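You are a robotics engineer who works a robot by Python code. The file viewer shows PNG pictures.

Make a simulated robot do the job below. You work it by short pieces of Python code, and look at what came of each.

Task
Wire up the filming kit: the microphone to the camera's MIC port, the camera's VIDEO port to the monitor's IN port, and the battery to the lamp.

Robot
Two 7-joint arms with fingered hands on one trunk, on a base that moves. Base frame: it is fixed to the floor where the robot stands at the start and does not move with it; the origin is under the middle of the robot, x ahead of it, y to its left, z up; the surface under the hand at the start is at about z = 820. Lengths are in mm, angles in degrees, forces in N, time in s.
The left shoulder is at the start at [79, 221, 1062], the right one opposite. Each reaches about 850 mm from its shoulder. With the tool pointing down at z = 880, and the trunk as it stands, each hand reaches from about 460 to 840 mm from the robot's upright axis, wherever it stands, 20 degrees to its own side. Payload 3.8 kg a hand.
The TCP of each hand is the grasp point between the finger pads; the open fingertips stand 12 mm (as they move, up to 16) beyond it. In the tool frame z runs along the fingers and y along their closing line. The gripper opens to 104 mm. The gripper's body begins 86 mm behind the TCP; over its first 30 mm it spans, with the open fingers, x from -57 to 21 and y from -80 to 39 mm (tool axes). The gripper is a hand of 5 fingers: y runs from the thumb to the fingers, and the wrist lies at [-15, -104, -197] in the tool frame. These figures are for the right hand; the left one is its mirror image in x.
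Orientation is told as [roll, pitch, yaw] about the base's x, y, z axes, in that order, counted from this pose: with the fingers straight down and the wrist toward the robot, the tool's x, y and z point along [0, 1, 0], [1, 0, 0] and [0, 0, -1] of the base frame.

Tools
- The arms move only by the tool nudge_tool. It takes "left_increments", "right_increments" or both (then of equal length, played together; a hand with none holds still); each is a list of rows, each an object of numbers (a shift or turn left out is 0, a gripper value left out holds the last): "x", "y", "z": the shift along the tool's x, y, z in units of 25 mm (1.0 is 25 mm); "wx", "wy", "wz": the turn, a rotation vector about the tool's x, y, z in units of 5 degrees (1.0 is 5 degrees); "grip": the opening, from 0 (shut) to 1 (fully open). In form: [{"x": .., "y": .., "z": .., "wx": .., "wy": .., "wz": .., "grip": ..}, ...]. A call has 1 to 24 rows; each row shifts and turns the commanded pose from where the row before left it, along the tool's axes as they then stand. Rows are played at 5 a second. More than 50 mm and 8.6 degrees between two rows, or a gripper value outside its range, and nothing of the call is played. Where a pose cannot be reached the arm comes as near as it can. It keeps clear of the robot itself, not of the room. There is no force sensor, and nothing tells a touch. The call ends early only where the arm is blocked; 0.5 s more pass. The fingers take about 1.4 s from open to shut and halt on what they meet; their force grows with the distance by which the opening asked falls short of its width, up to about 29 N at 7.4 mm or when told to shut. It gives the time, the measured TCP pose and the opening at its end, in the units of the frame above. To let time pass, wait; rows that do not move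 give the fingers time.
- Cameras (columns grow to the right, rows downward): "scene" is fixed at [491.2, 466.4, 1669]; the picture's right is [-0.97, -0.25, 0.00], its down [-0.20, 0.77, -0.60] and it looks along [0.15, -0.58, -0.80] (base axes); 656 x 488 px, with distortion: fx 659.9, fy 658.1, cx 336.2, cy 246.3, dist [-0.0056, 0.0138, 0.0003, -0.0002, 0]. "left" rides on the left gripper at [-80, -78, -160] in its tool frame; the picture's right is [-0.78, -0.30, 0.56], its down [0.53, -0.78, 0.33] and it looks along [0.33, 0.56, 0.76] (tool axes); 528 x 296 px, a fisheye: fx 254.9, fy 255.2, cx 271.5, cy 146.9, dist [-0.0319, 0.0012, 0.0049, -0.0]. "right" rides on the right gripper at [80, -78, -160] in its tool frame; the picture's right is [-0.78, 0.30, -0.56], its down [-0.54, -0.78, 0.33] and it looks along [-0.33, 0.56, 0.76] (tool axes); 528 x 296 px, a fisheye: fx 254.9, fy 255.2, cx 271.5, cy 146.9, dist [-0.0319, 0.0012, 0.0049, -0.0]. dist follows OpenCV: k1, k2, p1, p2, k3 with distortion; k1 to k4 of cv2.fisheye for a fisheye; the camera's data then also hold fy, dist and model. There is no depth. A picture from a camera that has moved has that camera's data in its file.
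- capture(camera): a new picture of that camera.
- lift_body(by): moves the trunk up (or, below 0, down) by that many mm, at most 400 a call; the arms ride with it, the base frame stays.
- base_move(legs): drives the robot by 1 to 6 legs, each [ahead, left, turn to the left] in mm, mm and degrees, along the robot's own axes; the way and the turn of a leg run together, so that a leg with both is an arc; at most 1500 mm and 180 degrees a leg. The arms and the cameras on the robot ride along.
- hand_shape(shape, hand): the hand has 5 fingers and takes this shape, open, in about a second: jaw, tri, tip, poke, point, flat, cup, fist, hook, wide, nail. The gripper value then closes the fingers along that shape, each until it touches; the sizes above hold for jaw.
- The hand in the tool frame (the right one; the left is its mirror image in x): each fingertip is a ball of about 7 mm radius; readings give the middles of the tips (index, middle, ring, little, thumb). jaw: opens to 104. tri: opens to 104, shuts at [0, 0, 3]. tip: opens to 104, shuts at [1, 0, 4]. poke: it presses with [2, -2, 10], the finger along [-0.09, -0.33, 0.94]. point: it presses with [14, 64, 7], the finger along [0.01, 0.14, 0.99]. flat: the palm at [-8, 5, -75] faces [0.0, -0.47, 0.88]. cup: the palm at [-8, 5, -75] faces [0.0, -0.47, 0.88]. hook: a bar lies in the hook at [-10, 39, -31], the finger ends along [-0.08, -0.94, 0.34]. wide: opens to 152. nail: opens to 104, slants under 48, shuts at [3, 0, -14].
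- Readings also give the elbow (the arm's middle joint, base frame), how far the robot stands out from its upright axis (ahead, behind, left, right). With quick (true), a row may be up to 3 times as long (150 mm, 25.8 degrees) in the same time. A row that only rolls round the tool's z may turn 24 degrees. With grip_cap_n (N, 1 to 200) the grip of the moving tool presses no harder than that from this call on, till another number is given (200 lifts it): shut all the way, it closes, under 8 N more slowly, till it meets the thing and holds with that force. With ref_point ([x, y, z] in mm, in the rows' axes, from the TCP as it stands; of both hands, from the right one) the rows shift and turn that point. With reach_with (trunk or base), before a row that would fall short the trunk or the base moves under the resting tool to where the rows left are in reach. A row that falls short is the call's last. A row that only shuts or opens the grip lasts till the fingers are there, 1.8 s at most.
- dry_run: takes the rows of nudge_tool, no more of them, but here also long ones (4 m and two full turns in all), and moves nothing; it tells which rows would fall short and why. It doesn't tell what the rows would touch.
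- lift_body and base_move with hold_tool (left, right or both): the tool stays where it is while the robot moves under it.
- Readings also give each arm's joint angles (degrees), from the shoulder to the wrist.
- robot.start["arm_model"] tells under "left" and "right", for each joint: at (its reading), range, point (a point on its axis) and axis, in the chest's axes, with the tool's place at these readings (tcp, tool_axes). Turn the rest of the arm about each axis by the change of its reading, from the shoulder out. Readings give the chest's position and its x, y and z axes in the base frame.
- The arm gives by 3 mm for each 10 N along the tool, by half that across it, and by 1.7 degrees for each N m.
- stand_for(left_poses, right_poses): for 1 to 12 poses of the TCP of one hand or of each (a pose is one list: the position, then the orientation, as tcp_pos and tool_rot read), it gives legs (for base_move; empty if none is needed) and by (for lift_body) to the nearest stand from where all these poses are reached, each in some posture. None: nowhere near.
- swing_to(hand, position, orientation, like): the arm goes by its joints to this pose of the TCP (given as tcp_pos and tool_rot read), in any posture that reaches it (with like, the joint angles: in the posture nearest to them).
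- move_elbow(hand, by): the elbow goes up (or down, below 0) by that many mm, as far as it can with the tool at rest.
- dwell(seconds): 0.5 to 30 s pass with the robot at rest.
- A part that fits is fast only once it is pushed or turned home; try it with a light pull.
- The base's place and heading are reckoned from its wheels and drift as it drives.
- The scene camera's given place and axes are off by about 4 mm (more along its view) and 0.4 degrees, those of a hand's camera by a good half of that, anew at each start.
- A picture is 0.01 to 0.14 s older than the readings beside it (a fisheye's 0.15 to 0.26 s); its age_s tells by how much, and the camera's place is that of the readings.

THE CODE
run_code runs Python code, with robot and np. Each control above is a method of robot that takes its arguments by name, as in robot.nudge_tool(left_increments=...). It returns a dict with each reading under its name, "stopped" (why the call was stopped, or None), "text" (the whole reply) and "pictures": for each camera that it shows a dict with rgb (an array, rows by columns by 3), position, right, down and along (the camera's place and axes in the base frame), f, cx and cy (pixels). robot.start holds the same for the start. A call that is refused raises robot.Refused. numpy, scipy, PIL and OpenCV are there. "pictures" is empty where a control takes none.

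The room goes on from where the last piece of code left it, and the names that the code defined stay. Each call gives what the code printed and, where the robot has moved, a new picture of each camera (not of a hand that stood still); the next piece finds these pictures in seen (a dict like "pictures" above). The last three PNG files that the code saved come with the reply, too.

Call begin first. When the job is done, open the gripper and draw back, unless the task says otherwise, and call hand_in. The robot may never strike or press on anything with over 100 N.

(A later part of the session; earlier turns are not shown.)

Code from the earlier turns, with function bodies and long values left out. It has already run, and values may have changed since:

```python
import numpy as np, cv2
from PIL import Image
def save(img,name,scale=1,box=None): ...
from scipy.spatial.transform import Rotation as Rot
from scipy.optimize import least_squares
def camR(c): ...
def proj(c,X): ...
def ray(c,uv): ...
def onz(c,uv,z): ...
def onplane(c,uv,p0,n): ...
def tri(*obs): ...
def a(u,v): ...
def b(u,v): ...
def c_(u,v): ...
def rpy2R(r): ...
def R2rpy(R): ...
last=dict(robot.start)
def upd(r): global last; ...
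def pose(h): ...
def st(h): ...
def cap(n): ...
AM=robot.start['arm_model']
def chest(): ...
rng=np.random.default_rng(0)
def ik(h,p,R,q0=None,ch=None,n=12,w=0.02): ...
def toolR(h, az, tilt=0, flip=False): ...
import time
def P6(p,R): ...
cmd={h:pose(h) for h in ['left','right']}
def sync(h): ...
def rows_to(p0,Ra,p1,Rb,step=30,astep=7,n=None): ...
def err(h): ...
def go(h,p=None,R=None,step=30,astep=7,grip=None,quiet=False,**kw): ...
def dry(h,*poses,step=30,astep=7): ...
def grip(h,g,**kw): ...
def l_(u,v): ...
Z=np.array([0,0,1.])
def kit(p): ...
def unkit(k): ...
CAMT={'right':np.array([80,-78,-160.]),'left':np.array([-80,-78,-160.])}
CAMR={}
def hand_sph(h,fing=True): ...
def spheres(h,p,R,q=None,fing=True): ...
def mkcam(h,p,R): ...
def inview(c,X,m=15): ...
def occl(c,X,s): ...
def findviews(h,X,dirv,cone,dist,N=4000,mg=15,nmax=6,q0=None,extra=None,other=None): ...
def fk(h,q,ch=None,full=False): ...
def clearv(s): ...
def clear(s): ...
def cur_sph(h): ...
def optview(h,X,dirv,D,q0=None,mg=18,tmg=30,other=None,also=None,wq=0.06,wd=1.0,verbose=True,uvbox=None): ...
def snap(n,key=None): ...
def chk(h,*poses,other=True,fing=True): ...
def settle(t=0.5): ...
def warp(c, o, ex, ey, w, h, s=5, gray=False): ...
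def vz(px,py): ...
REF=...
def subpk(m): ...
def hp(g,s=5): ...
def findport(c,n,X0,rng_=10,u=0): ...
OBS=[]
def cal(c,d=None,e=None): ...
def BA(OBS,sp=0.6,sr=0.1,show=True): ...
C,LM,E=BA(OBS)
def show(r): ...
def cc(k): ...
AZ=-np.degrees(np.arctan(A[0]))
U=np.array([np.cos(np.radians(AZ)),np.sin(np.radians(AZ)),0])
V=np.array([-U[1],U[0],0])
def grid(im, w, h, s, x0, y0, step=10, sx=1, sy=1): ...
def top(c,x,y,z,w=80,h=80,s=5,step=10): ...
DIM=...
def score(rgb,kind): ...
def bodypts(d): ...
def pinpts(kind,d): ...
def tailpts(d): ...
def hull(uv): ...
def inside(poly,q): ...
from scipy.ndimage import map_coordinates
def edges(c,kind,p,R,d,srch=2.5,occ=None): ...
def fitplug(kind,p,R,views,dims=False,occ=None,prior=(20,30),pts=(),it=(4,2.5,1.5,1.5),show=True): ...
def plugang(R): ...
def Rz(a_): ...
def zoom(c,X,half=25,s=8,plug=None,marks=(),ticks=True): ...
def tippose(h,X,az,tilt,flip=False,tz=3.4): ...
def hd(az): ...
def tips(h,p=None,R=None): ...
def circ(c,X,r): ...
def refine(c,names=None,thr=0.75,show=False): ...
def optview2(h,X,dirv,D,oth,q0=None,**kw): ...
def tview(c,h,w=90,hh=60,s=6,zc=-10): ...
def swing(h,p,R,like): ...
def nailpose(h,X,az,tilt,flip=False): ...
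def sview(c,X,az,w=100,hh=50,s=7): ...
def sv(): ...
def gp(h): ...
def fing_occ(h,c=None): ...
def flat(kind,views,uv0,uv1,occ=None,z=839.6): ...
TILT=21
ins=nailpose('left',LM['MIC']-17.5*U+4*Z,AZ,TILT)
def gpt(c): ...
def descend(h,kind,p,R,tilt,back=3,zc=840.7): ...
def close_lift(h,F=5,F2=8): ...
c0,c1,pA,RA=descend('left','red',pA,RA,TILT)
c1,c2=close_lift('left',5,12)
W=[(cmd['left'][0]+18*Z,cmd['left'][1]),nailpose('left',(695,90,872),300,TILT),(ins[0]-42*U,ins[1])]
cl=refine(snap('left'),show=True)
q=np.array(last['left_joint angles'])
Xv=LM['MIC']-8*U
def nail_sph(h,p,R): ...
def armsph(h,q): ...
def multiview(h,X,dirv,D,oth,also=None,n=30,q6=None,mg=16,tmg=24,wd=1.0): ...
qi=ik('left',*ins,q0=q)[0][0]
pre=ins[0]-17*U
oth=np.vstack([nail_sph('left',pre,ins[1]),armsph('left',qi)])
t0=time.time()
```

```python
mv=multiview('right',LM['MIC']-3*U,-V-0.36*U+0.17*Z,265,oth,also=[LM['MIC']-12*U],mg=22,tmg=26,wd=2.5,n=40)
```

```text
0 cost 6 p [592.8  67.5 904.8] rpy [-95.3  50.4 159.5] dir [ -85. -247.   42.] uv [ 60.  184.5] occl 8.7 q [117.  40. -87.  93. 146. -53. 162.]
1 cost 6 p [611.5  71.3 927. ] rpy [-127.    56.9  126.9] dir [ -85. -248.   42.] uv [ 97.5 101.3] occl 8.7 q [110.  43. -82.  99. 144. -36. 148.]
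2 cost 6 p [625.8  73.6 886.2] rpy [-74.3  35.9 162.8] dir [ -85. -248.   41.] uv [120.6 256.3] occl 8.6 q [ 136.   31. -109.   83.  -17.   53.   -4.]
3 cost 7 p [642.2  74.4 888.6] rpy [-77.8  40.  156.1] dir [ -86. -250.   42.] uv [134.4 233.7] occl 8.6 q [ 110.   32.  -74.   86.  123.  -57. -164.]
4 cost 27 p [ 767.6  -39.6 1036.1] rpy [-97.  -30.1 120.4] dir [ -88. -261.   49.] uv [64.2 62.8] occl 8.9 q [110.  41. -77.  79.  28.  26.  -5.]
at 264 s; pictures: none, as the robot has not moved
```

```python
v=mv[1]
def jpath(h,q1,n=5,lift=0):
    q0=np.array(last[h+'_joint angles']); W=[]
    for t in np.linspace(0,1,n+1)[1:]:
        p,R=fk(h,q0+(q1-q0)*t); W.append((p+Z*lift*np.sin(np.pi*t),Rot.from_matrix(R).as_matrix()))
    return W
v0=(v[0]+np.array([-30,-200,30]),v[1]); q1=ik('right',*v0,q0=v[2])[0]; print(q1)
W=jpath('right',q1[0],4)+[(v[0]+[-10,-70,5],v[1]),v[:2]]
for w in W: print(w[0],R2rpy(w[1]))
res=chk('right',*W); print(dry('right',*W))
```

```text
(array([106.2,  71.6, -72.7, 103.4, 156.6, -59. , 137.6]), np.float64(0.006090927820250865), np.float64(7.353305459970244))
[ 580.7 -244.   950.3] [ 36.1  19.9 -15.8]
[ 570.9 -180.3  946.8] [ 60.   48.1 -15.1]
[ 570.5 -142.9  954.3] [117.9  77.9  25.6]
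[ 581.5 -128.7  957. ] [-127.    56.9  126.9]
[601.5   1.3 932. ] [-127.    56.9  126.9]
[611.5  71.3 927. ] [-127.    56.9  126.9]
  seg table/dev/other [ 98. 106. 223.] ikerr 0.0 jmargin 23 q [137.  72. -85. 101. 106. -79.  66.]
  seg table/dev/other [ 82. 108. 167.] ikerr 0.0 jmargin 36 q [127.  72. -81. 102. 123. -72.  90.]
  seg table/dev/other [ 62.  89. 131.] ikerr 0.0 jmargin 24 q [118.  72. -78. 103. 140. -65. 114.]
  seg table/dev/other [ 53.  78. 117.] ikerr 0.0 jmargin 8 q [104.  71. -70. 103. 156. -59. 138.]
  seg table/dev/other [ 2. 53. 33.] ikerr 0.0 jmargin 11 q [101.  53. -69. 104. 141. -45. 149.]
  seg table/dev/other [ 2. 54.  2.] ikerr 0.0 jmargin 18 q [104.  42. -74.  99. 135. -39. 154.]
every row is in reach
right fingertips at the last pose, as now bent (base frame): [[601.0, 68.0, 906.0], [589.0, 30.0, 919.0], [572.0, 24.0, 926.0], [560.0, 20.0, 930.0], [614.0, 49.0, 938.0]]
at 264 s; pictures: scene
```

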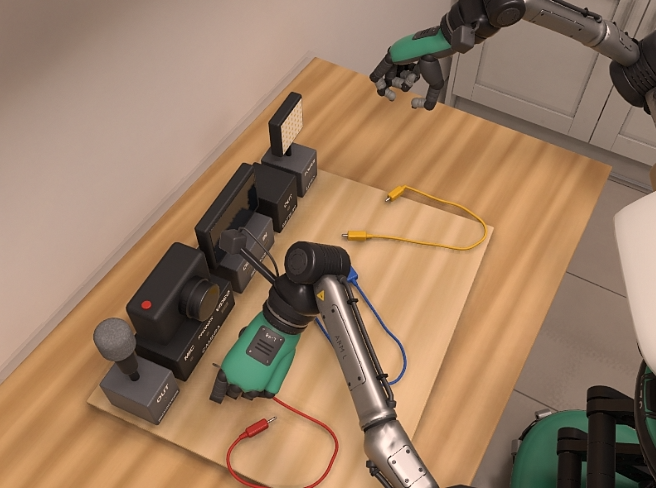

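```python
oth2=np.vstack([oth,cur_sph('left')[7:]])
mv=[]
for D,el,du in [(300,.3,.33),(330,.35,.3),(330,.25,.36)]:
  for q0 in ([130,55,-90,100,120,-60,110],[135,50,-100,100,100,-50,150],[135,50,-100,100,40,-30,120]):
    mv.append(optview('right',LM['MIC']-3*U,-V-du*U+el*Z,D,q0=q0,other=oth2,mg=22,tmg=45,wq=0.1,also=[LM['MIC']-20*U],wd=2.5,uvbox=(75,470,45,250)))
```

```text
cost 61 p [570.2  31.5 942.5] rpy [-130.6   68.9  136.2] D 300 dir [ -81. -274.   93.] uv [78.3 64.7] cl [45. 60.] q [115.  49. -81. 100. 145. -53. 138.]
cost 63 p [582.4  33.7 931. ] rpy [-104.7   66.3  155.5] D 302 dir [ -81. -276.   92.] uv [ 74.9 113.9] cl [45. 60.] q [116.  46. -81.  98. 139. -56. 153.]
cost 781 p [687.9 -21.4 897.2] rpy [ 37.  -42.9  32.4] D 356 dir [-177. -289.  110.] uv [243.3 166.8] cl [45. 21.] q [ 126.   47. -106.   90.   18.   21.  104.]
cost 31 p [579.8  12.2 948.7] rpy [-172.6   73.7   92.7] D 331 dir [ -84. -299.  113.] uv [130.5  46.5] cl [45. 76.] q [115.  54. -81. 104. 142. -45. 129.]
cost 32 p [600.3  14.4 934.1] rpy [-116.8   76.7  138.1] D 332 dir [ -84. -301.  114.] uv [121.  109.2] cl [45. 78.] q [120.  51. -84. 103. 131. -49. 153.]
cost 663 p [707.  -26.5 942.9] rpy [ 73.3 -19.9  -1.8] D 367 dir [-144. -293.  168.] uv [240.1 210.5] cl [57. 21.] q [ 123.   50. -100.   95.   47.    5.  113.]
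cost 105 p [574.8  12.3 947.9] rpy [-141.7   67.   119.6] D 330 dir [ -92. -304.   88.] uv [104.6  66.4] cl [45. 69.] q [115.  55. -83. 106. 147. -44. 137.]
cost 105 p [596.5  17.6 937.4] rpy [-117.2   66.7  134.7] D 331 dir [ -93. -305.   89.] uv [113.3 112.3] cl [45. 72.] q [119.  52. -85. 105. 138. -43. 156.]
cost 827 p [720.7 -91.8 940.3] rpy [ 36.2 -47.3  17.2] D 389 dir [-173. -319.  139.] uv [157.8 184.8] cl [74. 19.] q [ 127.   56. -102.   95.   24.    8.   96.]
at 264 s; pictures: none, as the robot has not moved
```

```python
v=mv[4]
v0=(v[0]+np.array([-25,-140,25]),v[1]); q1=ik('right',*v0,q0=v[2])[0]; print(q1)
W=jpath('right',q1[0],4)+[v[:2]]
res=chk('right',*W); t=dry('right',*W); print(t)
if all(min(m)>15 and e<2 for m,e in res) and 'every row' in t:
  for w in W:
    if not go('right',*w,step=20,astep=6): break
    print('   elbow',last['right_elbow'])
settle(); cr=refine(snap('right'),show=True)
save(zoom(cr,LM['MIC']-25*U,50,10,None,[LM['MIC']]),'a.png')
```

```text
(array([119.3,  70.2, -78.5, 104.6, 140.6, -64.2, 141.9]), np.float64(0.003924733411085267), np.float64(23.402138984319777))
  seg table/dev/other [108. 107. 232.] ikerr 0.0 jmargin 23 q [140.  71. -86. 101. 102. -80.  67.]
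  seg table/dev/other [ 97. 107. 176.] ikerr 0.0 jmargin 32 q [131.  71. -81. 102. 114. -75.  93.]
  seg table/dev/other [ 82. 118. 136.] ikerr 0.0 jmargin 37 q [124.  70. -79. 104. 127. -70. 118.]
  seg table/dev/other [ 54.  90. 112.] ikerr 0.0 jmargin 24 q [118.  70. -77. 105. 140. -64. 142.]
  seg table/dev/other [45. 78. 22.] ikerr 0.0 jmargin 18 q [118.  50. -81. 103. 129. -50. 154.]
every row is in reach
right fingertips at the last pose, as now bent (base frame): [[594.0, 4.0, 913.0], [580.0, -29.0, 935.0], [562.0, -34.0, 941.0], [550.0, -37.0, 944.0], [601.0, -3.0, 952.0]]
right at [ 584.1 -256.2  959.2] [ 32.9  16.8 -18.8] err [-1.2 -0.8 -0.8] [0.2 0.4 0.1] gap 25.5 q [144.  72. -91. 101. 104. -79.  67.]
   elbow [231.8, -491.1, 996.8]
right at [ 578.7 -195.5  954.7] [ 51.1  40.8 -24.1] err [-0.6  0.3 -1. ] [ 0.1  0.  -0.1] gap 25.5 q [138.  71. -90. 103. 117. -73.  92.]
   elbow [238.2, -488.5, 987.6]
right at [ 574.9 -152.1  960.1] [ 68.8  70.6 -23.3] err [-0.8  1.1  2. ] [ 0.4  0.3 -0.1] gap 25.5 q [134.  71. -91. 104. 131. -67. 115.]
   elbow [241.4, -483.9, 982.0]
right at [ 573.7 -124.3  959. ] [-116.9   76.3  138.2] err [-1.6  1.3 -0.1] [0.3 0.3 0.2] gap 25.5 q [129.  71. -91. 105. 145. -62. 139.]
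   elbow [246.6, -486.1, 972.1]
right at [600.   15.8 937.7] [-117.1   76.6  137.9] err [-0.3  1.4  3.6] [0.1 0.  0.1] gap 25.5 q [131.  50. -97. 103. 141. -44. 148.]
   elbow [329.3, -430.0, 995.0]
  ports [('OUT', [107.85, 13.78], 0.87)] e [1.71, -1.43, 0.07, -0.05, -0.07, -0.06] cam [647.81, -166.99, 977.29]
at 273 s; pictures: scene, right, a.png
```

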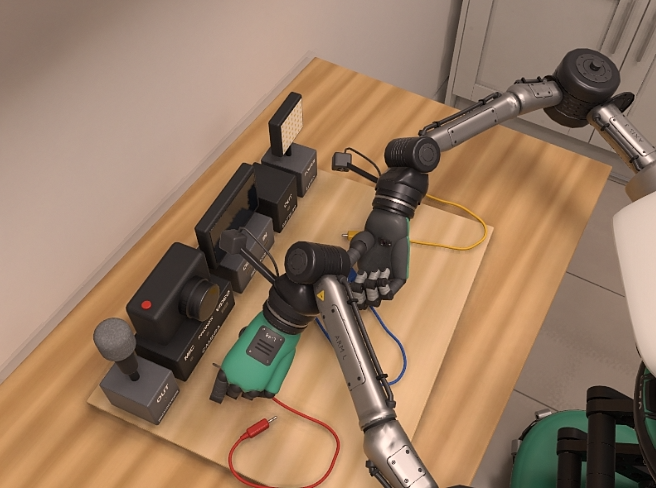

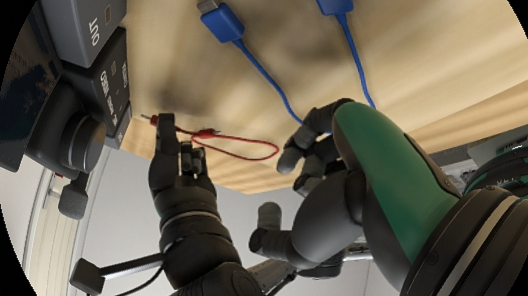

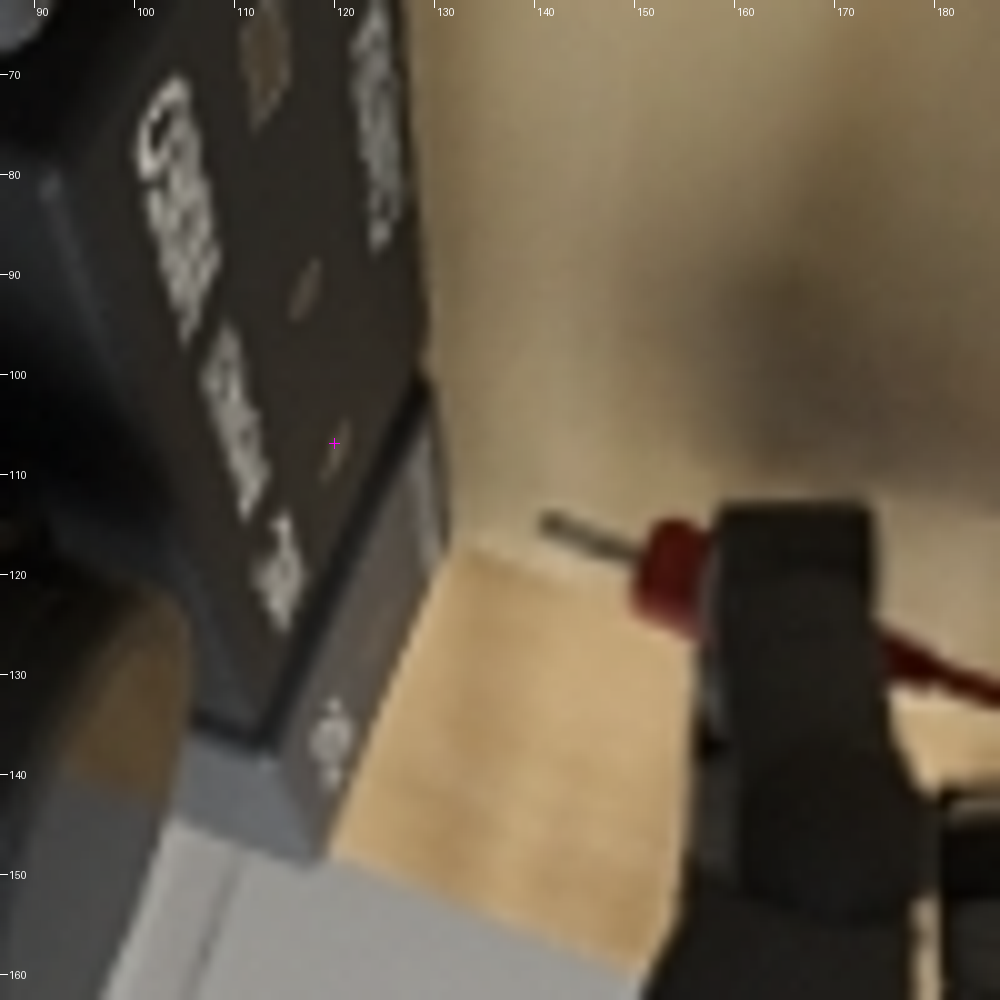

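```python
TEX={}
for n,(k,(v_,z_)) in REF.items():
    c=cc(k); uvp=[o[2] for o in OBS if o[0]==k and o[1]==n][0]; Xc=onplane(c,uvp,LM[n],U)
    TEX[n]=warp(c,Xc+6*Z,-V,Z,44,44,6,True)
def rays(c,uv):
    x=(uv[:,0]-c['cx'])/c['f'];y=(uv[:,1]-c['cy'])/c['fy'];k=c['dist']
    if c['model']=='fisheye':
        td=np.hypot(x,y);th=td.copy()
        for i in range(15): th=td/(1+k[0]*th**2+k[1]*th**4+k[2]*th**6+k[3]*th**8)
        d=np.stack([x/td*np.sin(th),y/td*np.sin(th),np.cos(th)],1)
    else:
        r2=x*x+y*y;s=1+k[0]*r2+k[1]*r2*r2; d=np.stack([x/s,y/s,np.ones_like(x)],1); d/=np.linalg.norm(d,axis=1)[:,None]
    return d@camR(c).T
def occmask(c,d,t,occ,m=1.5):
    if occ is None: return np.ones(len(d),bool)
    rel=occ[:,:3]-c['position']; tt=np.clip(d@rel.T,0,t[:,None]); dist=np.sqrt(np.maximum((rel**2).sum(1)[None]-2*tt*(d@rel.T)+tt**2,0))
    return (dist-occ[None,:,3]).min(1)>m
def portpix(c,n,occ=None,wv=18,srch=4,dbg=None):
    X=LM[n]; cor=proj(c,[X+a_*V*22+b_*Z for a_ in(-1,1) for b_ in(-16,28)]); x0,y0=np.floor(cor.min(0)-3).astype(int);x1,y1=np.ceil(cor.max(0)+3).astype(int); ss=4
    gx,gy=np.meshgrid(x0+(np.arange((x1-x0)*ss)+.5)/ss-.5,y0+(np.arange((y1-y0)*ss)+.5)/ss-.5); uv=np.stack([gx.ravel(),gy.ravel()],1)
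    d=rays(c,uv); t=((X-c['position'])@U)/(d@U); Q=c['position']+d*t[:,None]-X; a_=-(Q@V);b_=Q[:,2]
    T=map_coordinates(TEX[n],[(22-(b_-6))*6-.5,(a_+22)*6-.5],order=1,mode='nearest').reshape(gx.shape)
    T=cv2.GaussianBlur(T,(0,0),0.5*ss); M=((np.abs(a_)<wv)&(b_>-10)&(b_<25)&occmask(c,d,t,occ)&(uv[:,0]>4)&(uv[:,0]<c['rgb'].shape[1]-5)&(uv[:,1]>4)&(uv[:,1]<c['rgb'].shape[0]-5)).reshape(gx.shape)
    M[1::2]=False;M[:,1::2]=False
    if M.sum()<30: return None,0
    g=c['rgb'].astype(np.float32).mean(2); xs,ys,tv=gx[M],gy[M],T[M]; Bs=np.stack([np.ones_like(xs),xs-xs.mean(),ys-ys.mean()],1); Pm=np.linalg.pinv(Bs); dt=lambda z:z-Bs@(Pm@z); tv=dt(tv); tv/=np.linalg.norm(tv)
    def sc(s):
        z=dt(map_coordinates(g,[ys+s[1],xs+s[0]],order=1)); return z@tv/np.linalg.norm(z)
    best=max(((sc((i,j)),i,j) for i in np.arange(-srch,srch+.1,.5) for j in np.arange(-srch,srch+.1,.5)))
    from scipy.optimize import minimize
    r=minimize(lambda s:-sc(s),best[1:],method='Nelder-Mead',options=dict(xatol=.01,initial_simplex=np.array(best[1:])+np.array([[0,0],[.3,0],[0,.3]])))
    return r.x,-r.fun
def anchor(c,n,occ=None,**kw):
    s,sc=portpix(c,n,occ,**kw); o=dict(c)
    if s is not None and sc>0.6:
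        d0=ray(c,proj(c,LM[n])[0]+s); D=np.linalg.norm(LM[n]-c['position']); o['position']=LM[n]-d0*D
    print('  anchor',c['cam'],None if s is None else s.round(2).tolist(),round(float(sc),2)); o['anch']=sc; return o
def pinline(c,kind,p,R,occ=None,smax=None):
    d=DIM[kind]; f=c['rgb'].astype(np.float32); out=[]
    for s in np.arange(3.5,min(d['pl']-1.5,smax or 99),1.0):
        X=p+R[:,0]*(d['L']/2+s)
        if occ is not None and occl(c,X,occ)<3: continue
        q=proj(c,X)[0]; t=proj(c,X+R[:,0])[0]-q; t/=np.linalg.norm(t); n=np.array([-t[1],t[0]]); r=d['pw']/2*c['f']/np.linalg.norm(X-c['position'])
        ts=np.arange(-r-3.5,r+3.51,.2); pr=np.stack([map_coordinates(f[...,k],[q[1]+ts*n[1],q[0]+ts*n[0]],order=1) for k in range(3)],1)
        w=((ts-ts[0])/(ts[-1]-ts[0]))[:,None]; bg=pr[:4].mean(0)*(1-w)+pr[-4:].mean(0)*w
        if np.linalg.norm(pr[:4].mean(0)-pr[-4:].mean(0))>45: continue
        df=pr-bg; lum=df.mean(1); ch=np.linalg.norm(df-lum[:,None],axis=1); m=np.sqrt(lum**2+(2.5*ch)**2); m=np.clip(m/np.percentile(m[np.abs(ts)<r+1],55),0,1); m[m<.25]=0
        if m.sum()<3: continue
        out.append((s,q+n*(m@ts)/m.sum(),n))
    return out
def fithand(kind,p,R,views,occs,prior=(4,6),pin=True,tips=(),its=(2.5,2,1.5,1.5)):
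    d=DIM[kind];B=bodypts(d);p00=p.copy();R00=R.copy()
    for srch in its:
        ED=[edges(c,kind,p,R,d,srch,o) for c,o in zip(views,occs)]; PN=[pinline(c,kind,p,R,o) if pin and kind!='blue' else [] for c,o in zip(views,occs)]
        def un(x): return p+x[:3],R@Rot.from_rotvec(np.radians(x[3:6])).as_matrix()
        def f(x):
            pp,RR=un(x);r=[]
            for c,e,pn in zip(views,ED,PN):
                if e:
                    a0,a1,s,q,n=map(np.array,zip(*e)); uv=proj(c,pp+(B[a0]*(1-s[:,None])+B[a1]*s[:,None])@RR.T); r.append(((uv-q)*n).sum(1)/.4)
                if pn:
                    s,q,n=map(np.array,zip(*pn)); r.append(((proj(c,pp+np.outer(d['L']/2+s,RR[:,0]))-q)*n).sum(1)/.2)
            for i,loc,uv in tips: r.append((proj(views[i],pp+RR@np.array(loc))[0]-uv)/.15)
            r+=[(pp-p00)/prior[0],np.degrees(Rot.from_matrix(R00.T@RR).as_rotvec())/prior[1]]
            return np.concatenate(r)
        s=least_squares(f,np.zeros(6),loss='soft_l1'); p,R=un(s.x)
    print('  fit n',[len(e) for e in ED],[len(e) for e in PN],'rms',round(float(np.sqrt(np.mean(s.fun**2))),2))
    return p,R
def rel(kind,p,R,n):
    d=DIM[kind]; tip=p+R[:,0]*(d['L']/2+d['pl'])-LM[n]; a_=plugang(R)-[AZ,0,0]
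    print('  tip u,v,z',np.round([tip@U,tip@V,tip[2]],2).tolist(),' yaw/pitch/roll',a_.round(1).tolist()); return np.array([tip@U,tip@V,tip[2]]),a_
def handocc(h,pr=None): 
    p,R=pr or pose(h); return nail_sph(h,p,R)[[0,1,2,3,4,5,6,7,9]]
def plugocc(kind,p,R):
    d=DIM[kind]; return np.array([[*(p+R[:,0]*s+R[:,1]*y),d['H']*.68] for s in (-9,0,9) for y in ((-4.5,4.5) if kind=='blue' else (0,))]+[[*(p+R[:,0]*(d['L']/2+s)+R[:,1]*y),d['ph']/2+.5] for s in np.arange(2,d['pl']+.1,2) for y in ((-5,0,5) if kind=='blue' else (0,))])
LENS=np.array([[*unkit([u_,64,932]),27] for u_ in (15,)]+[[*unkit([0,64+22*np.cos(t),932+22*np.sin(t)]),6] for t in np.linspace(0,6.28,24)])
# plug in the tool frame from the pick-up
pc,Rc=c1['tp'],c1['tR']; INH=(Rc.T@(pA-pc),Rc.T@RA); print(INH[0])
def measure(h,kind,n,show=True,prior=(3,5),**kw):
    global INH,MV
    o='right' if h=='left' else 'left'; p,R=pose(h); p0=p+R@INH[0];Ra=R@INH[1]; ho=handocc(h); occ=np.vstack([ho,plugocc(kind,p0,Ra),LENS])
    vs=[anchor(cal(snap(k)),n,occ) for k in (h,o)]
    pp,RR=fithand(kind,p0,Ra,vs,[np.vstack([ho,LENS])]*2,prior,**kw); MV=(vs,pp,RR); t=rel(kind,pp,RR,n)
    if show:
        X=pp+RR[:,0]*22; ax=np.array([LM[n]-U*s for s in (0,40)])
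        save(np.hstack([zoom(vs[0],X,50,8,(kind,pp,RR),[LM[n],ax]),zoom(vs[1],X,40 if np.linalg.norm(vs[1]['position']-X)>220 else 50,10 if np.linalg.norm(vs[1]['position']-X)>220 else 8,(kind,pp,RR),[LM[n],ax])]),'a.png')
    return pp,RR,t
pp,RR,t=measure('left','red','MIC')
```

```text
[ -3.6   0.7 -10. ]
  anchor left [-1.77, -1.7] 0.92
  anchor right [1.98, 1.23] 0.97
  fit n [13, 6] [8, 9] rms 1.26
  tip u,v,z [-30.61, -0.05, 0.71]  yaw/pitch/roll [3.0, 1.0, -0.8]
at 273 s; pictures: a.png
```

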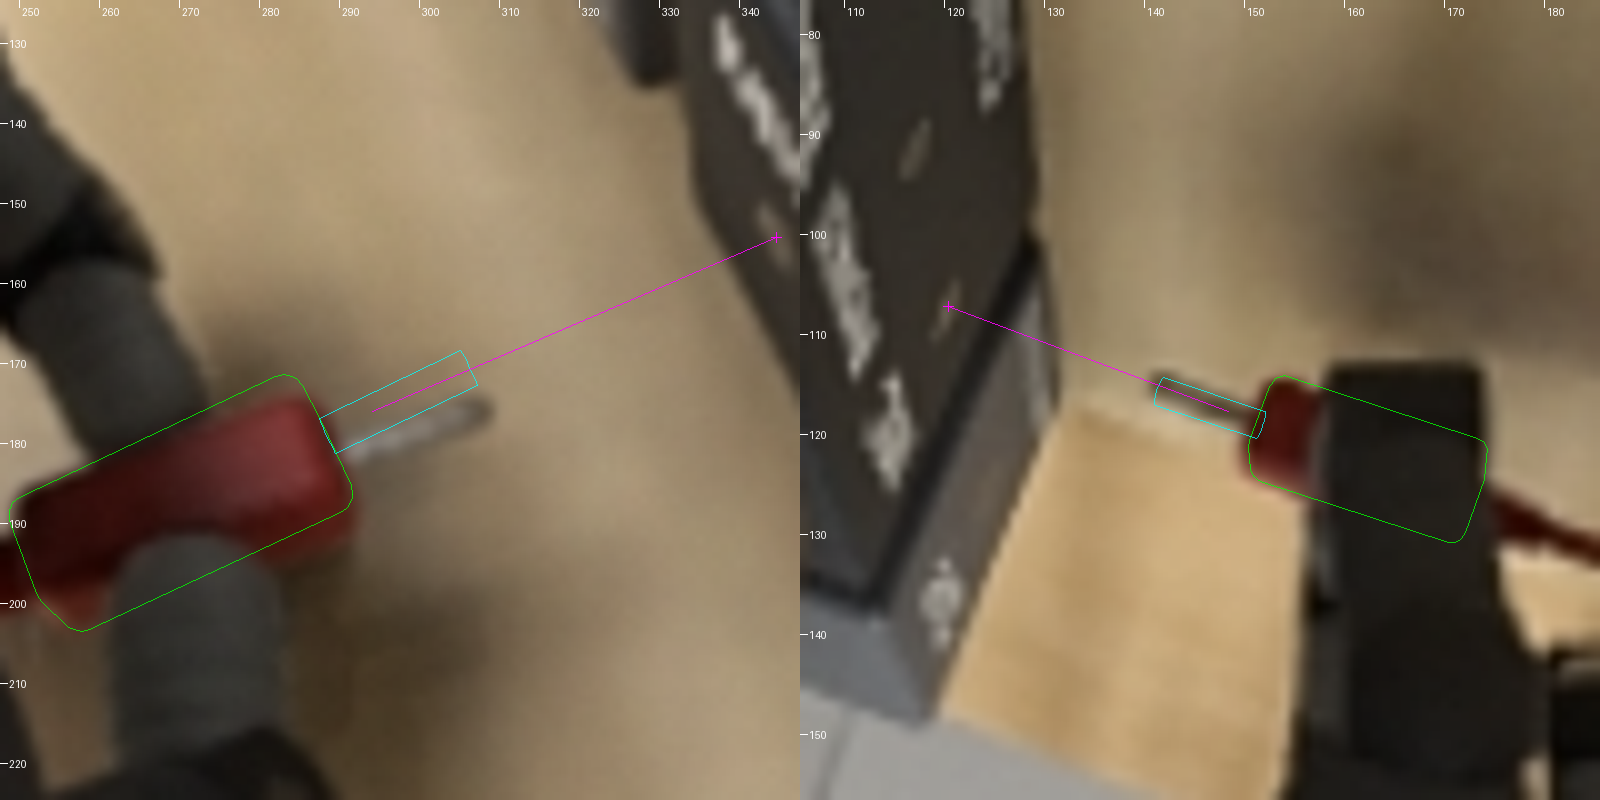

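```python
def score(rgb,kind):
    f=rgb.astype(np.float32);R_,G,B=f[...,0],f[...,1],f[...,2]
    return {'red':(R_-G)/(R_+G+12),'blue':(B-R_)/(B+R_+12),'yel':(G-B)/(G+B+12)}[kind]
THR={'red':(.3,.22),'blue':(.22,.15),'yel':(.36,.32)}
def edges(c,kind,p,R,d,srch=2.5,occ=None):
    B=bodypts(d); uv=proj(c,p+B@R.T); hi=hull(uv); sc=score(c['rgb'],kind); f=c['rgb'].astype(np.float32); out=[]; cen=uv[hi].mean(0); ex=[]
    for Q in (pinpts(kind,d),tailpts(d)):
        q=proj(c,p+Q@R.T); ex.append(q[hull(q)])
    for i in range(len(hi)):
        a0,a1=hi[i],hi[(i+1)%len(hi)]; Ln=np.linalg.norm(uv[a1]-uv[a0])
        if Ln<2.5: continue
        t=(uv[a1]-uv[a0])/Ln; n=np.array([t[1],-t[0]]); n*=np.sign(n@(uv[a0]-cen))
        for s in np.arange(.5,Ln,1.0)/Ln:
            X=p+R@(B[a0]*(1-s)+B[a1]*s); q=proj(c,X)[0]
            if not(6<q[0]<f.shape[1]-7 and 6<q[1]<f.shape[0]-7): continue
            if inside(ex[0],q)>-1 or inside(ex[1],q)>-1: continue
            if occ is not None and occl(c,X,occ)<0.8: continue
            ts=np.arange(-srch-2.5,srch+2.51,.25); xy=[q[1]+ts*n[1],q[0]+ts*n[0]]; pr=map_coordinates(sc,xy,order=1)
            g=-(pr[6:]-pr[:-6]); g[:6]=-9;g[-6:]=-9; j=np.argmax(g)+3
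            if pr[j-7]<THR[kind][0] or pr[j+8]>THR[kind][1] or pr[j-7]-pr[j+8]<.15: continue
            col=np.stack([map_coordinates(f[...,k],xy,order=1) for k in range(3)],1); dv=col[j-6]-col[j+8]
            if np.linalg.norm(dv)<25: continue
            al=(col-col[j+8])@dv/(dv@dv); k=[k for k in range(j-6,j+8) if al[k]>=.5>al[k+1]]
            if not k: continue
            k=k[0]; out.append((a0,a1,s,q+(ts[k]+.25*(al[k]-.5)/(al[k]-al[k+1]))*n,n))
    return out
def refit(h,kind,n,tipuv,baseuv=None,pin=False,prior=(3,4)):
    global MV
    vs,_,_=MV; p,R=pose(h); p0=p+R@INH[0];Ra=R@INH[1]; d=DIM[kind]; loc=[d['L']/2+d['pl'],0,0]
    X,e=tri(*zip(vs,tipuv)); t=X-LM[n]; print('  picked tip',np.round([t@U,t@V,t[2]],2).tolist(),e); p0=X-Ra@np.array(loc)
    tips=[(i,loc,np.array(u)) for i,u in enumerate(tipuv)]
    if baseuv: tips+=[(i,[d['L']/2+1.5,0,0],np.array(u)) for i,u in enumerate(baseuv) if u]
    pp,RR=fithand(kind,p0,Ra,vs,[np.vstack([handocc(h),LENS])]*2,prior,pin=pin,tips=tips); MV=(vs,pp,RR); t=rel(kind,pp,RR,n); showm(kind,n); return pp,RR,t
def showm(kind,n,name='a.png'):
    vs,pp,RR=MV; X=pp+RR[:,0]*20; ax=np.array([LM[n]-U*s for s in (0,40)]); far=np.linalg.norm(vs[1]['position']-X)>220
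    save(np.hstack([zoom(vs[0],X,50,8,(kind,pp,RR),[LM[n],ax]),zoom(vs[1],X,25 if far else 50,16 if far else 8,(kind,pp,RR),[LM[n],ax])]),name)
pp,RR,t=refit('left','red','MIC',[(309.2,175.7),(140.4,114.6)])
```

```text
picked tip [-29.96, -5.33, 1.91] [array([ 0.3, -0.1]), array([0.2, 0.1])]
  fit n [32, 7] [0, 0] rms 0.94
  tip u,v,z [-30.09, -4.85, 1.63]  yaw/pitch/roll [-4.3, 1.4, -1.9]
at 273 s; pictures: a.png
```

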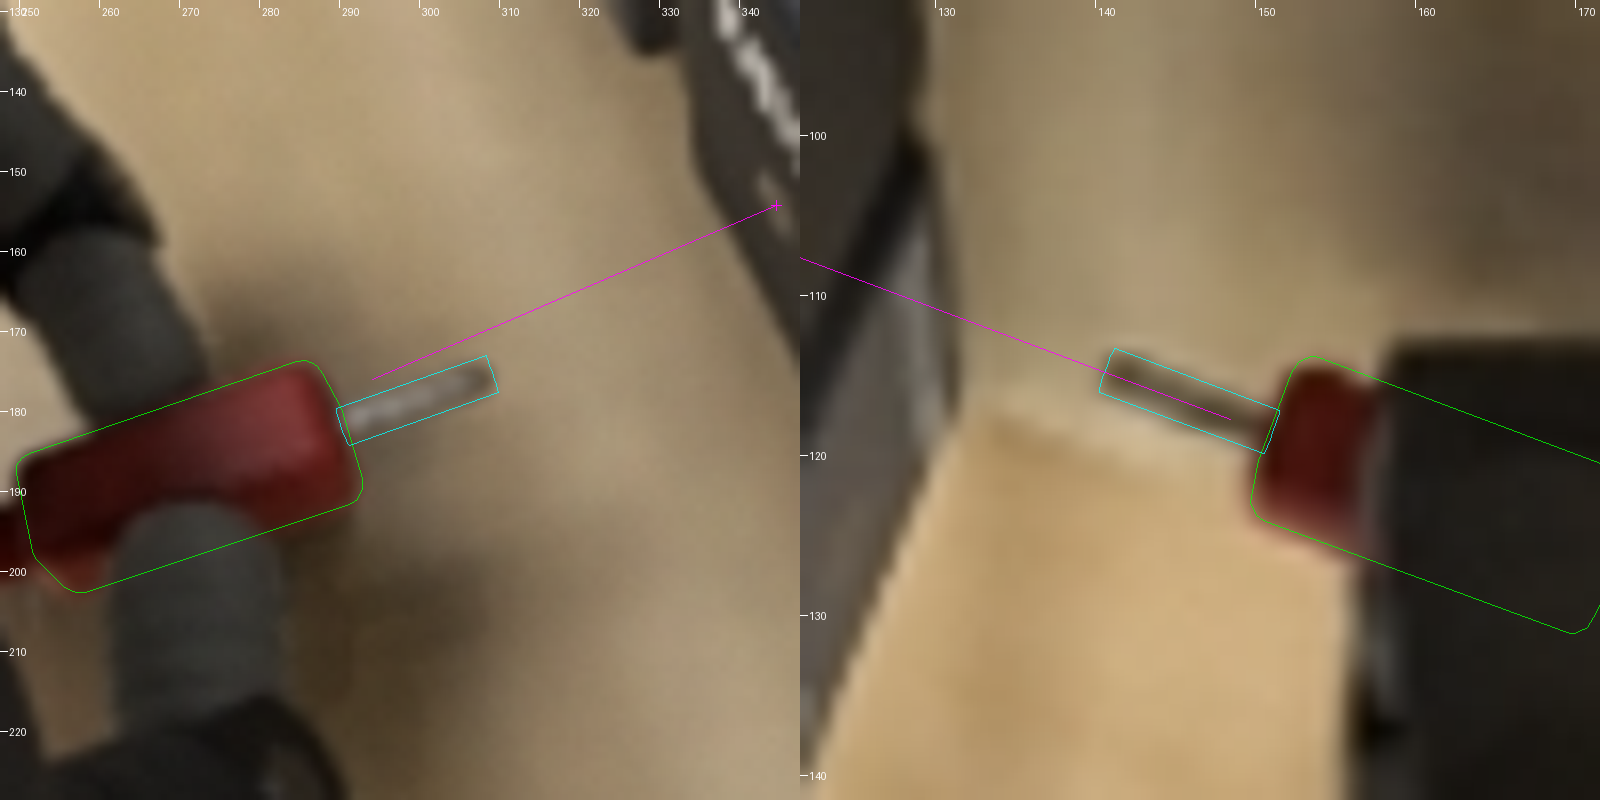

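```python
def keep():
    global INC
    vs,pp,RR=MV; c=vs[0]; INC=(camR(c).T@(pp-c['position']),camR(c).T@RR)
def tipof(kind,p,R): return p+R[:,0]*(DIM[kind]['L']/2+DIM[kind]['pl'])
def align(h,kind,n,u,rot=True,step=5,dv=0,dz=0):
    vs,pp,RR=MV; tip=tipof(kind,pp,RR)
    if not rot: dR=np.eye(3)
    elif kind=='blue': dR=Rz(AZ)@RR.T
    else: dR=Rot.align_vectors([U],[RR[:,0]])[0].as_matrix()
    p,R=cmd[h]; go(h,LM[n]+u*U+dv*V+dz*Z+dR@(p-tip),Rot.from_matrix(dR@R).as_matrix(),step=step,astep=2); settle(0.6)
def measure(h,kind,n,prior=(2,2),pin=True,own=True):
    global MV
    o='right' if h=='left' else 'left'; raw=[cal(snap(k)) for k in (h,o)]; c=raw[0]
    p0=c['position']+camR(c)@INC[0];Ra=camR(c)@INC[1]; ho=handocc(h); occ=np.vstack([ho,plugocc(kind,p0,Ra),LENS])
    vs=[anchor(k,n,occ) for k in raw]; c=vs[0]; p0=c['position']+camR(c)@INC[0]
    pp,RR=fithand(kind,p0,Ra,vs,[np.vstack([ho,LENS])]*2,prior,pin=pin); MV=(vs,pp,RR); t=rel(kind,pp,RR,n); showm(kind,n)
    print('  in-hand image shift of tip',(proj(c,tipof(kind,pp,RR))-proj(c,tipof(kind,p0,Ra)))[0].round(2).tolist())
    return pp,RR,t
keep(); align('left','red','MIC',-12); pp,RR,t=measure('left','red','MIC')
```

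```text
left at [742.3 122.1 851.3] [-19.7   0.3  85.2] err [ 0.8  0.1 -0.3] [-0.4 -0.1  0.2] gap 6.5 q [ 121.   11.  -82.   59.   49. -111.  129.]
  anchor left [-3.52, 0.02] 0.89
  anchor right [1.95, 0.97] 0.96
  fit n [31, 1] [9, 9] rms 1.33
  tip u,v,z [-8.54, 1.68, -0.25]  yaw/pitch/roll [-0.5, 1.4, -1.4]
  in-hand image shift of tip [-0.46, 0.02]
at 274 s; pictures: scene, left, a.png
```

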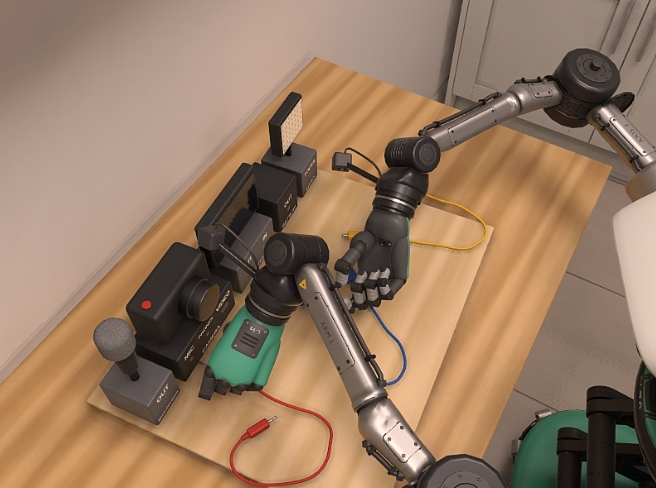

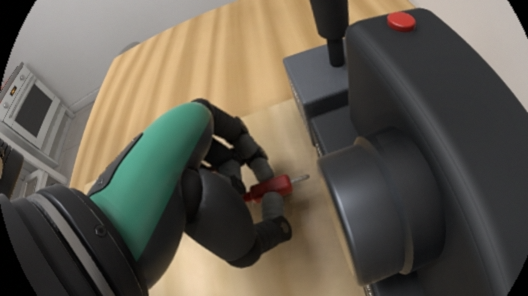

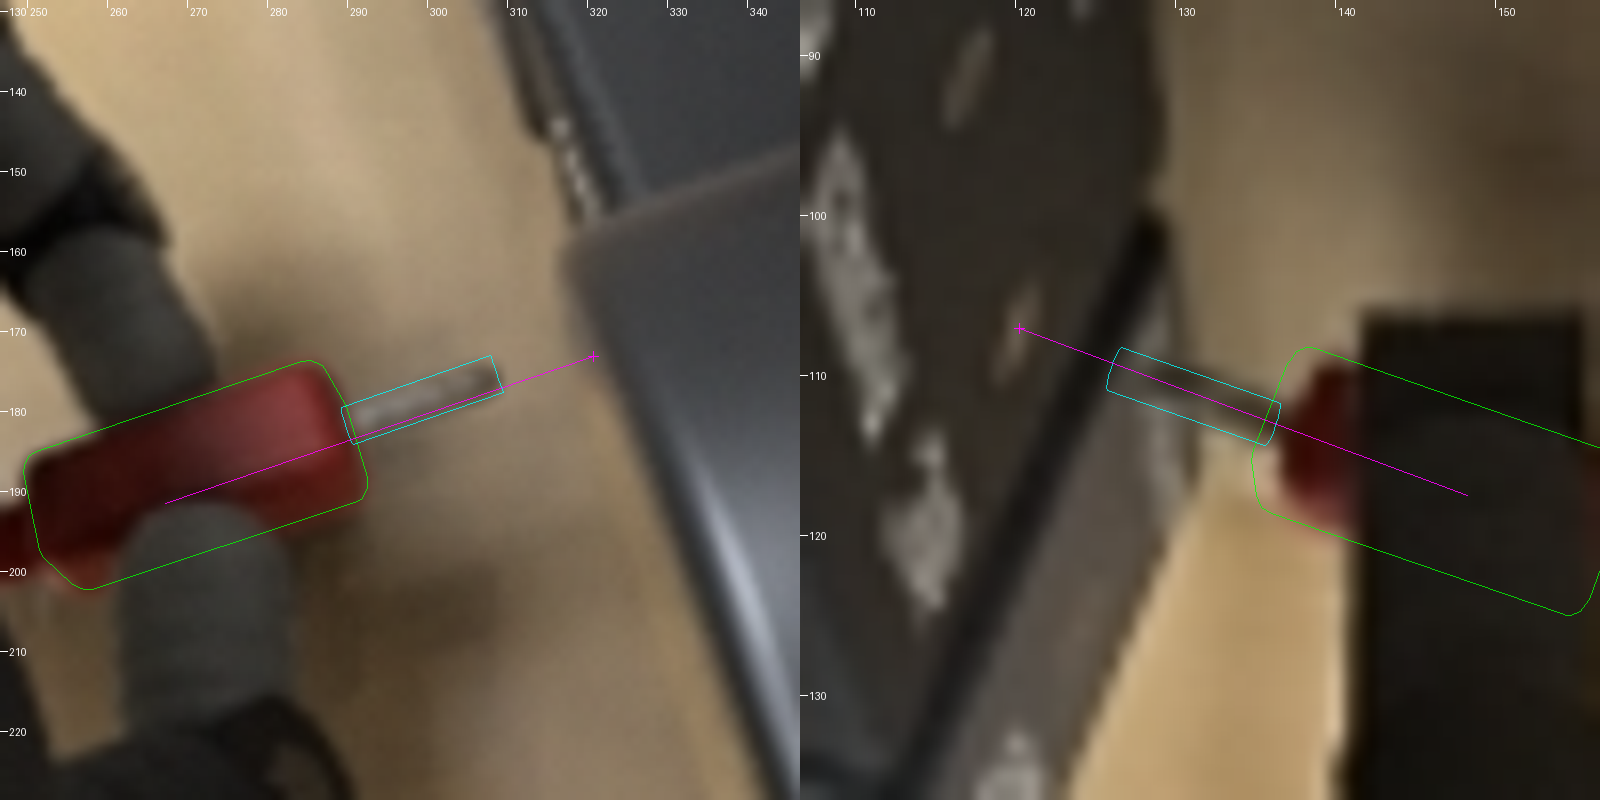

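```python
def strip(cs_,X,half=22,s=9,marks=()): return np.hstack([zoom(c,X,half,s,None,marks) for c in cs_])
def push(h,n,steps,o=None,half=22,s=9,name='a.png',dirv=None):
    o=o or ('right' if h=='left' else 'left'); A=[];B=[]
    for d in steps:
        if not go(h,cmd[h][0]+d*(U if dirv is None else dirv),step=2,quiet=True): break
        settle(); e=err(h); print('step',d,'err u,v,z',np.round([e[0]@U,e[0]@V,e[0][2]],1),'rot',e[1],'gap',last[h+'_finger_gap'])
        a_=cal(snap(o)); a_['position']=MV[0][1]['position']
        for k in('right','down','along'): a_[k]=MV[0][1][k]
        A.append(zoom(a_,LM[n]-14*U,half,s,None,[LM[n]])); b_=cal(snap(h)); B.append(np.array(Image.fromarray(b_['rgb']).crop((245 if h=='left' else 212,140,325 if h=='left' else 292,220)).resize((2*half*s,2*half*s),Image.BICUBIC)))
    save(np.vstack([np.hstack(A),np.hstack(B)]),name)
push('left','MIC',[5,4,3,3])
```

```text
step 5 err u,v,z [-1.   0.1  1.1] rot [-0.3  0.3 -0. ] gap 6.5
step 4 err u,v,z [-1.5 -0.5 -0.3] rot [-0.3  0.3 -0. ] gap 6.5
step 3 err u,v,z [-0.9 -0.1  0.3] rot [-0.3  0.3 -0. ] gap 6.8
step 3 err u,v,z [-1.2  0.6  0.1] rot [-0.3  0.2 -0. ] gap 6.8
at 280 s; pictures: scene, left, a.png
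```

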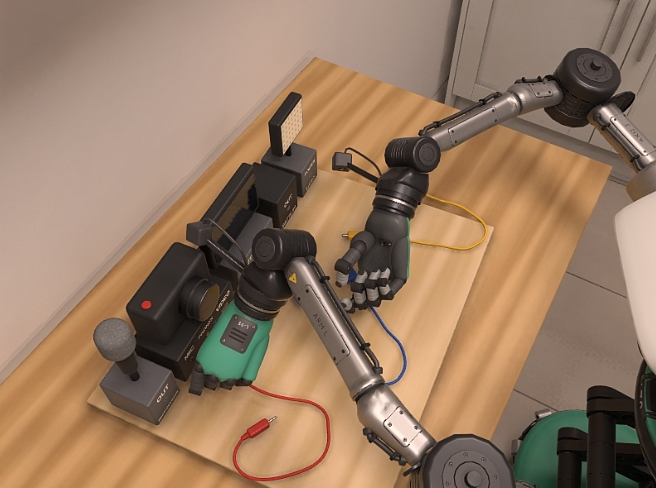

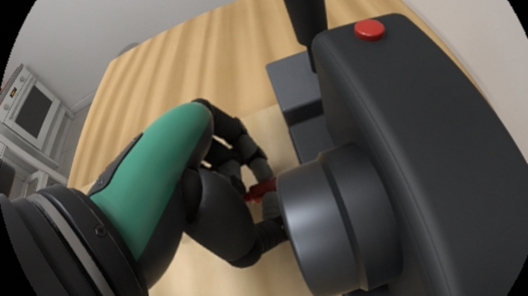

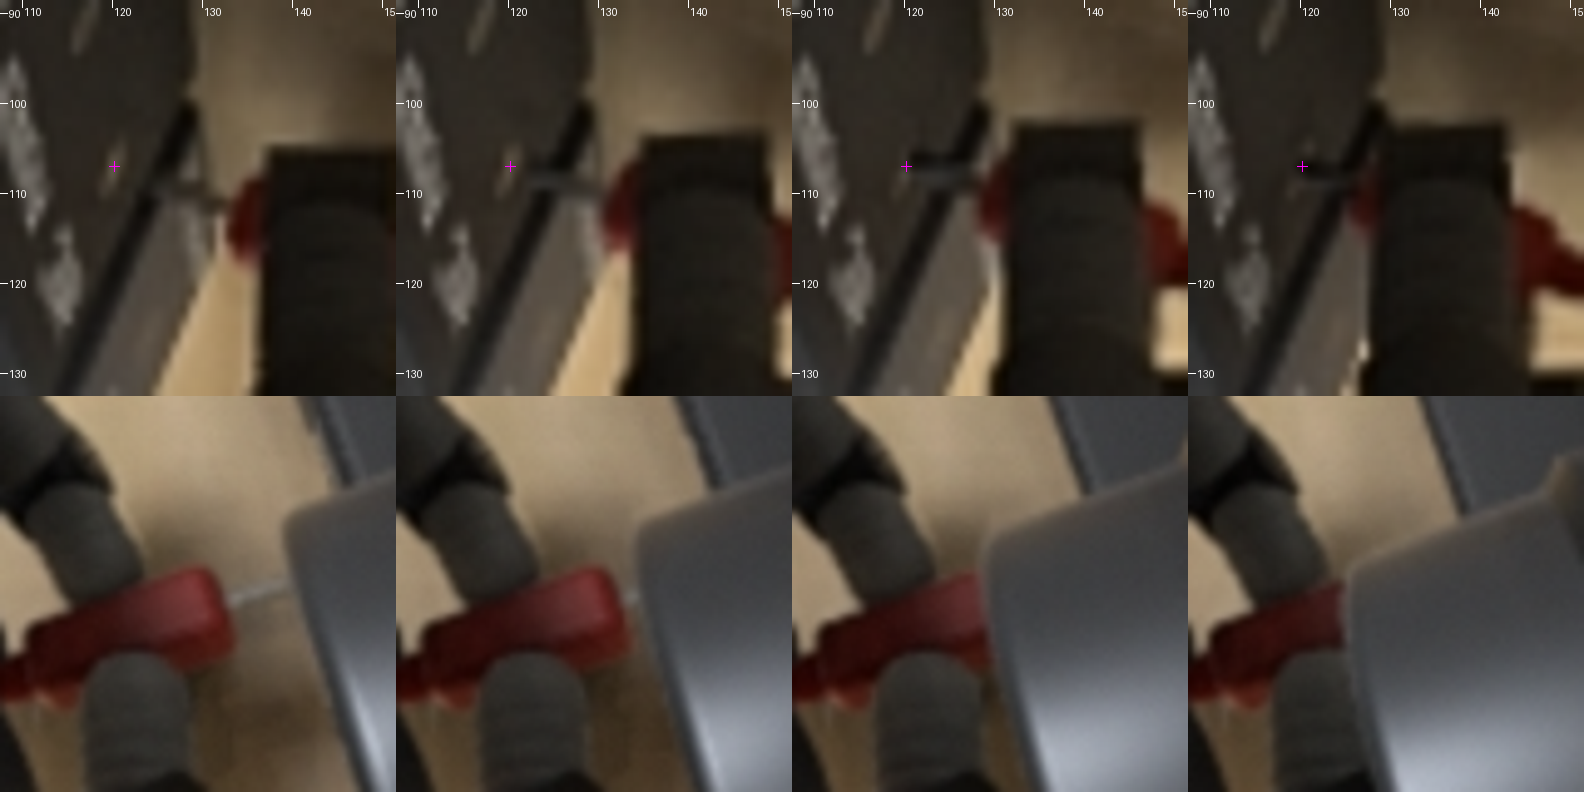

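```python
push('left','MIC',[3,3,3,2])
```

```text
step 3 err u,v,z [-1.7 -0.7  0.7] rot [-0.3  0.2 -0. ] gap 6.6
step 3 err u,v,z [-2.8 -1.3  0.6] rot [-0.3  0.2 -0. ] gap 6.6
step 3 err u,v,z [-1.9 -0.2  0.8] rot [-0.3  0.2  0.1] gap 6.5
step 2 err u,v,z [-2.4 -0.3  0.6] rot [-0.3  0.2  0.1] gap 6.5
at 285 s; pictures: scene, left, a.png
```

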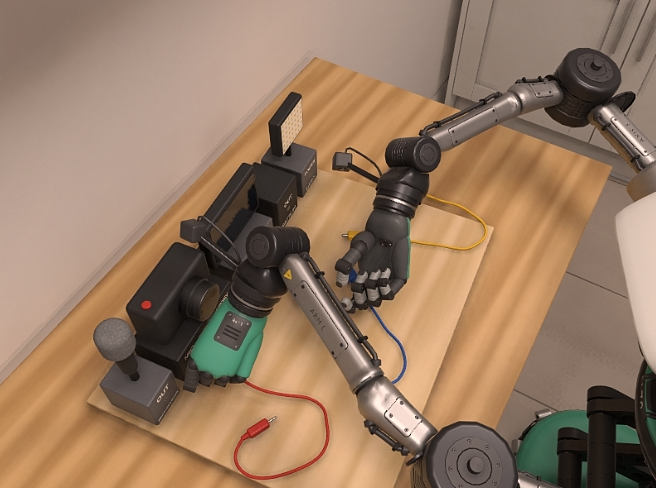

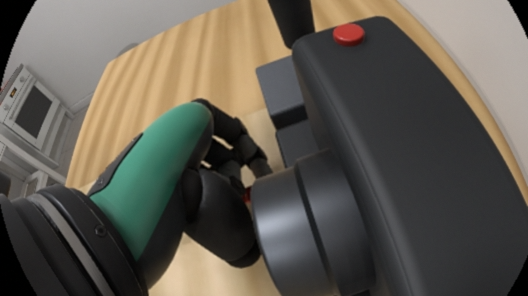

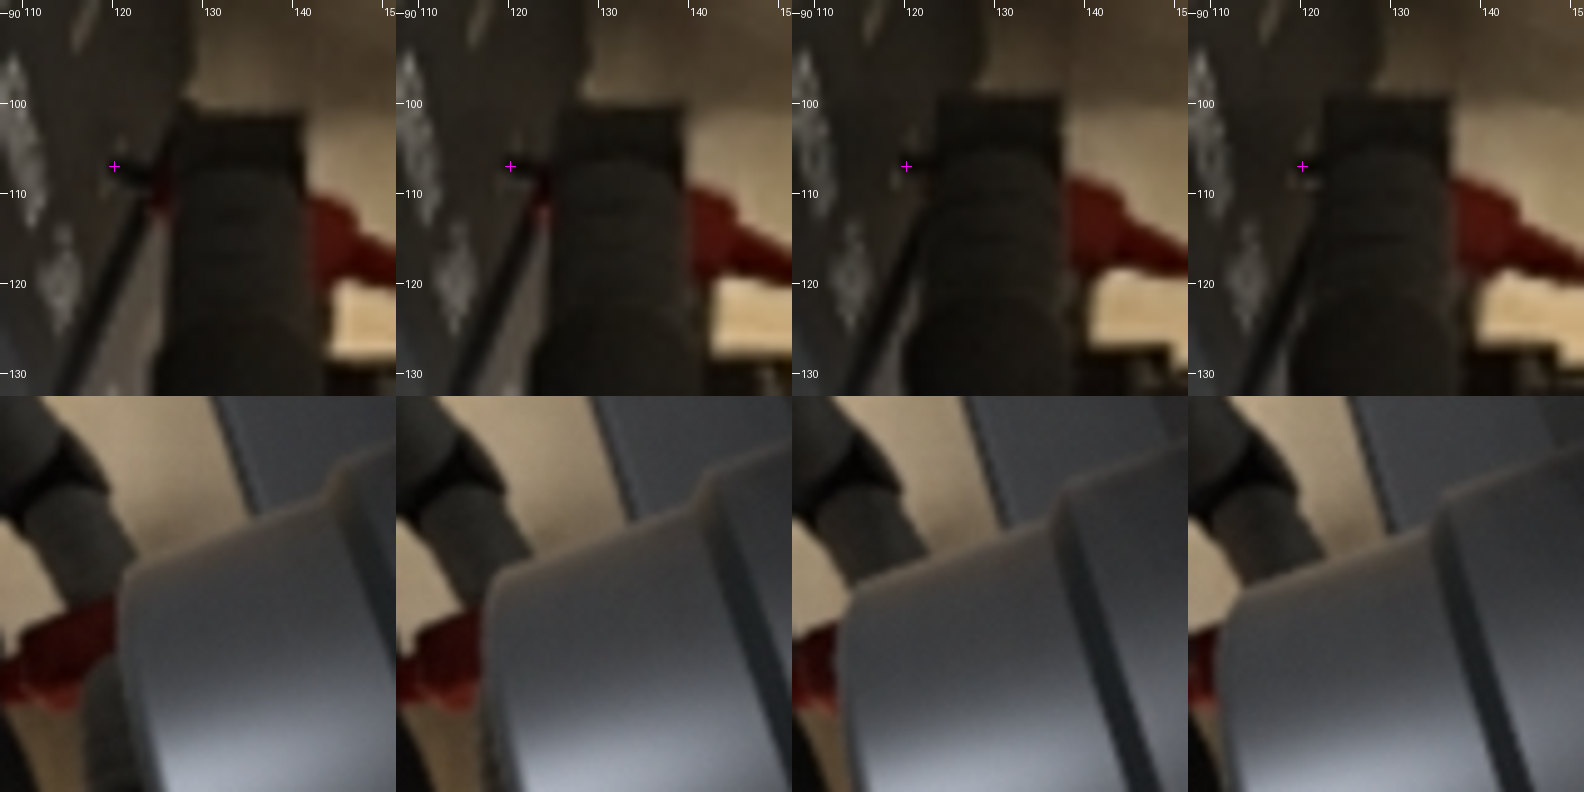

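```python
def homepose(kind,n,gap=0): return LM[n]-U*(DIM[kind]['L']/2+gap),Rz(AZ)
def bright(c,g=0.6):
    o=dict(c); o['rgb']=(255*(c['rgb']/255.)**g).astype(np.uint8); return o
def sideshot(o):
    a_=cal(snap(o))
    for k in('position','right','down','along'): a_[k]=MV[0][1][k]
    return a_
a1=sideshot('right'); hp_=homepose('red','MIC')
save(np.hstack([zoom(bright(a1),hp_[0],20,18,('red',*hp_),[LM['MIC']]),zoom(bright(a1),hp_[0],20,18)]),'a.png')
```

```text
at 285 s; pictures: a.png
```

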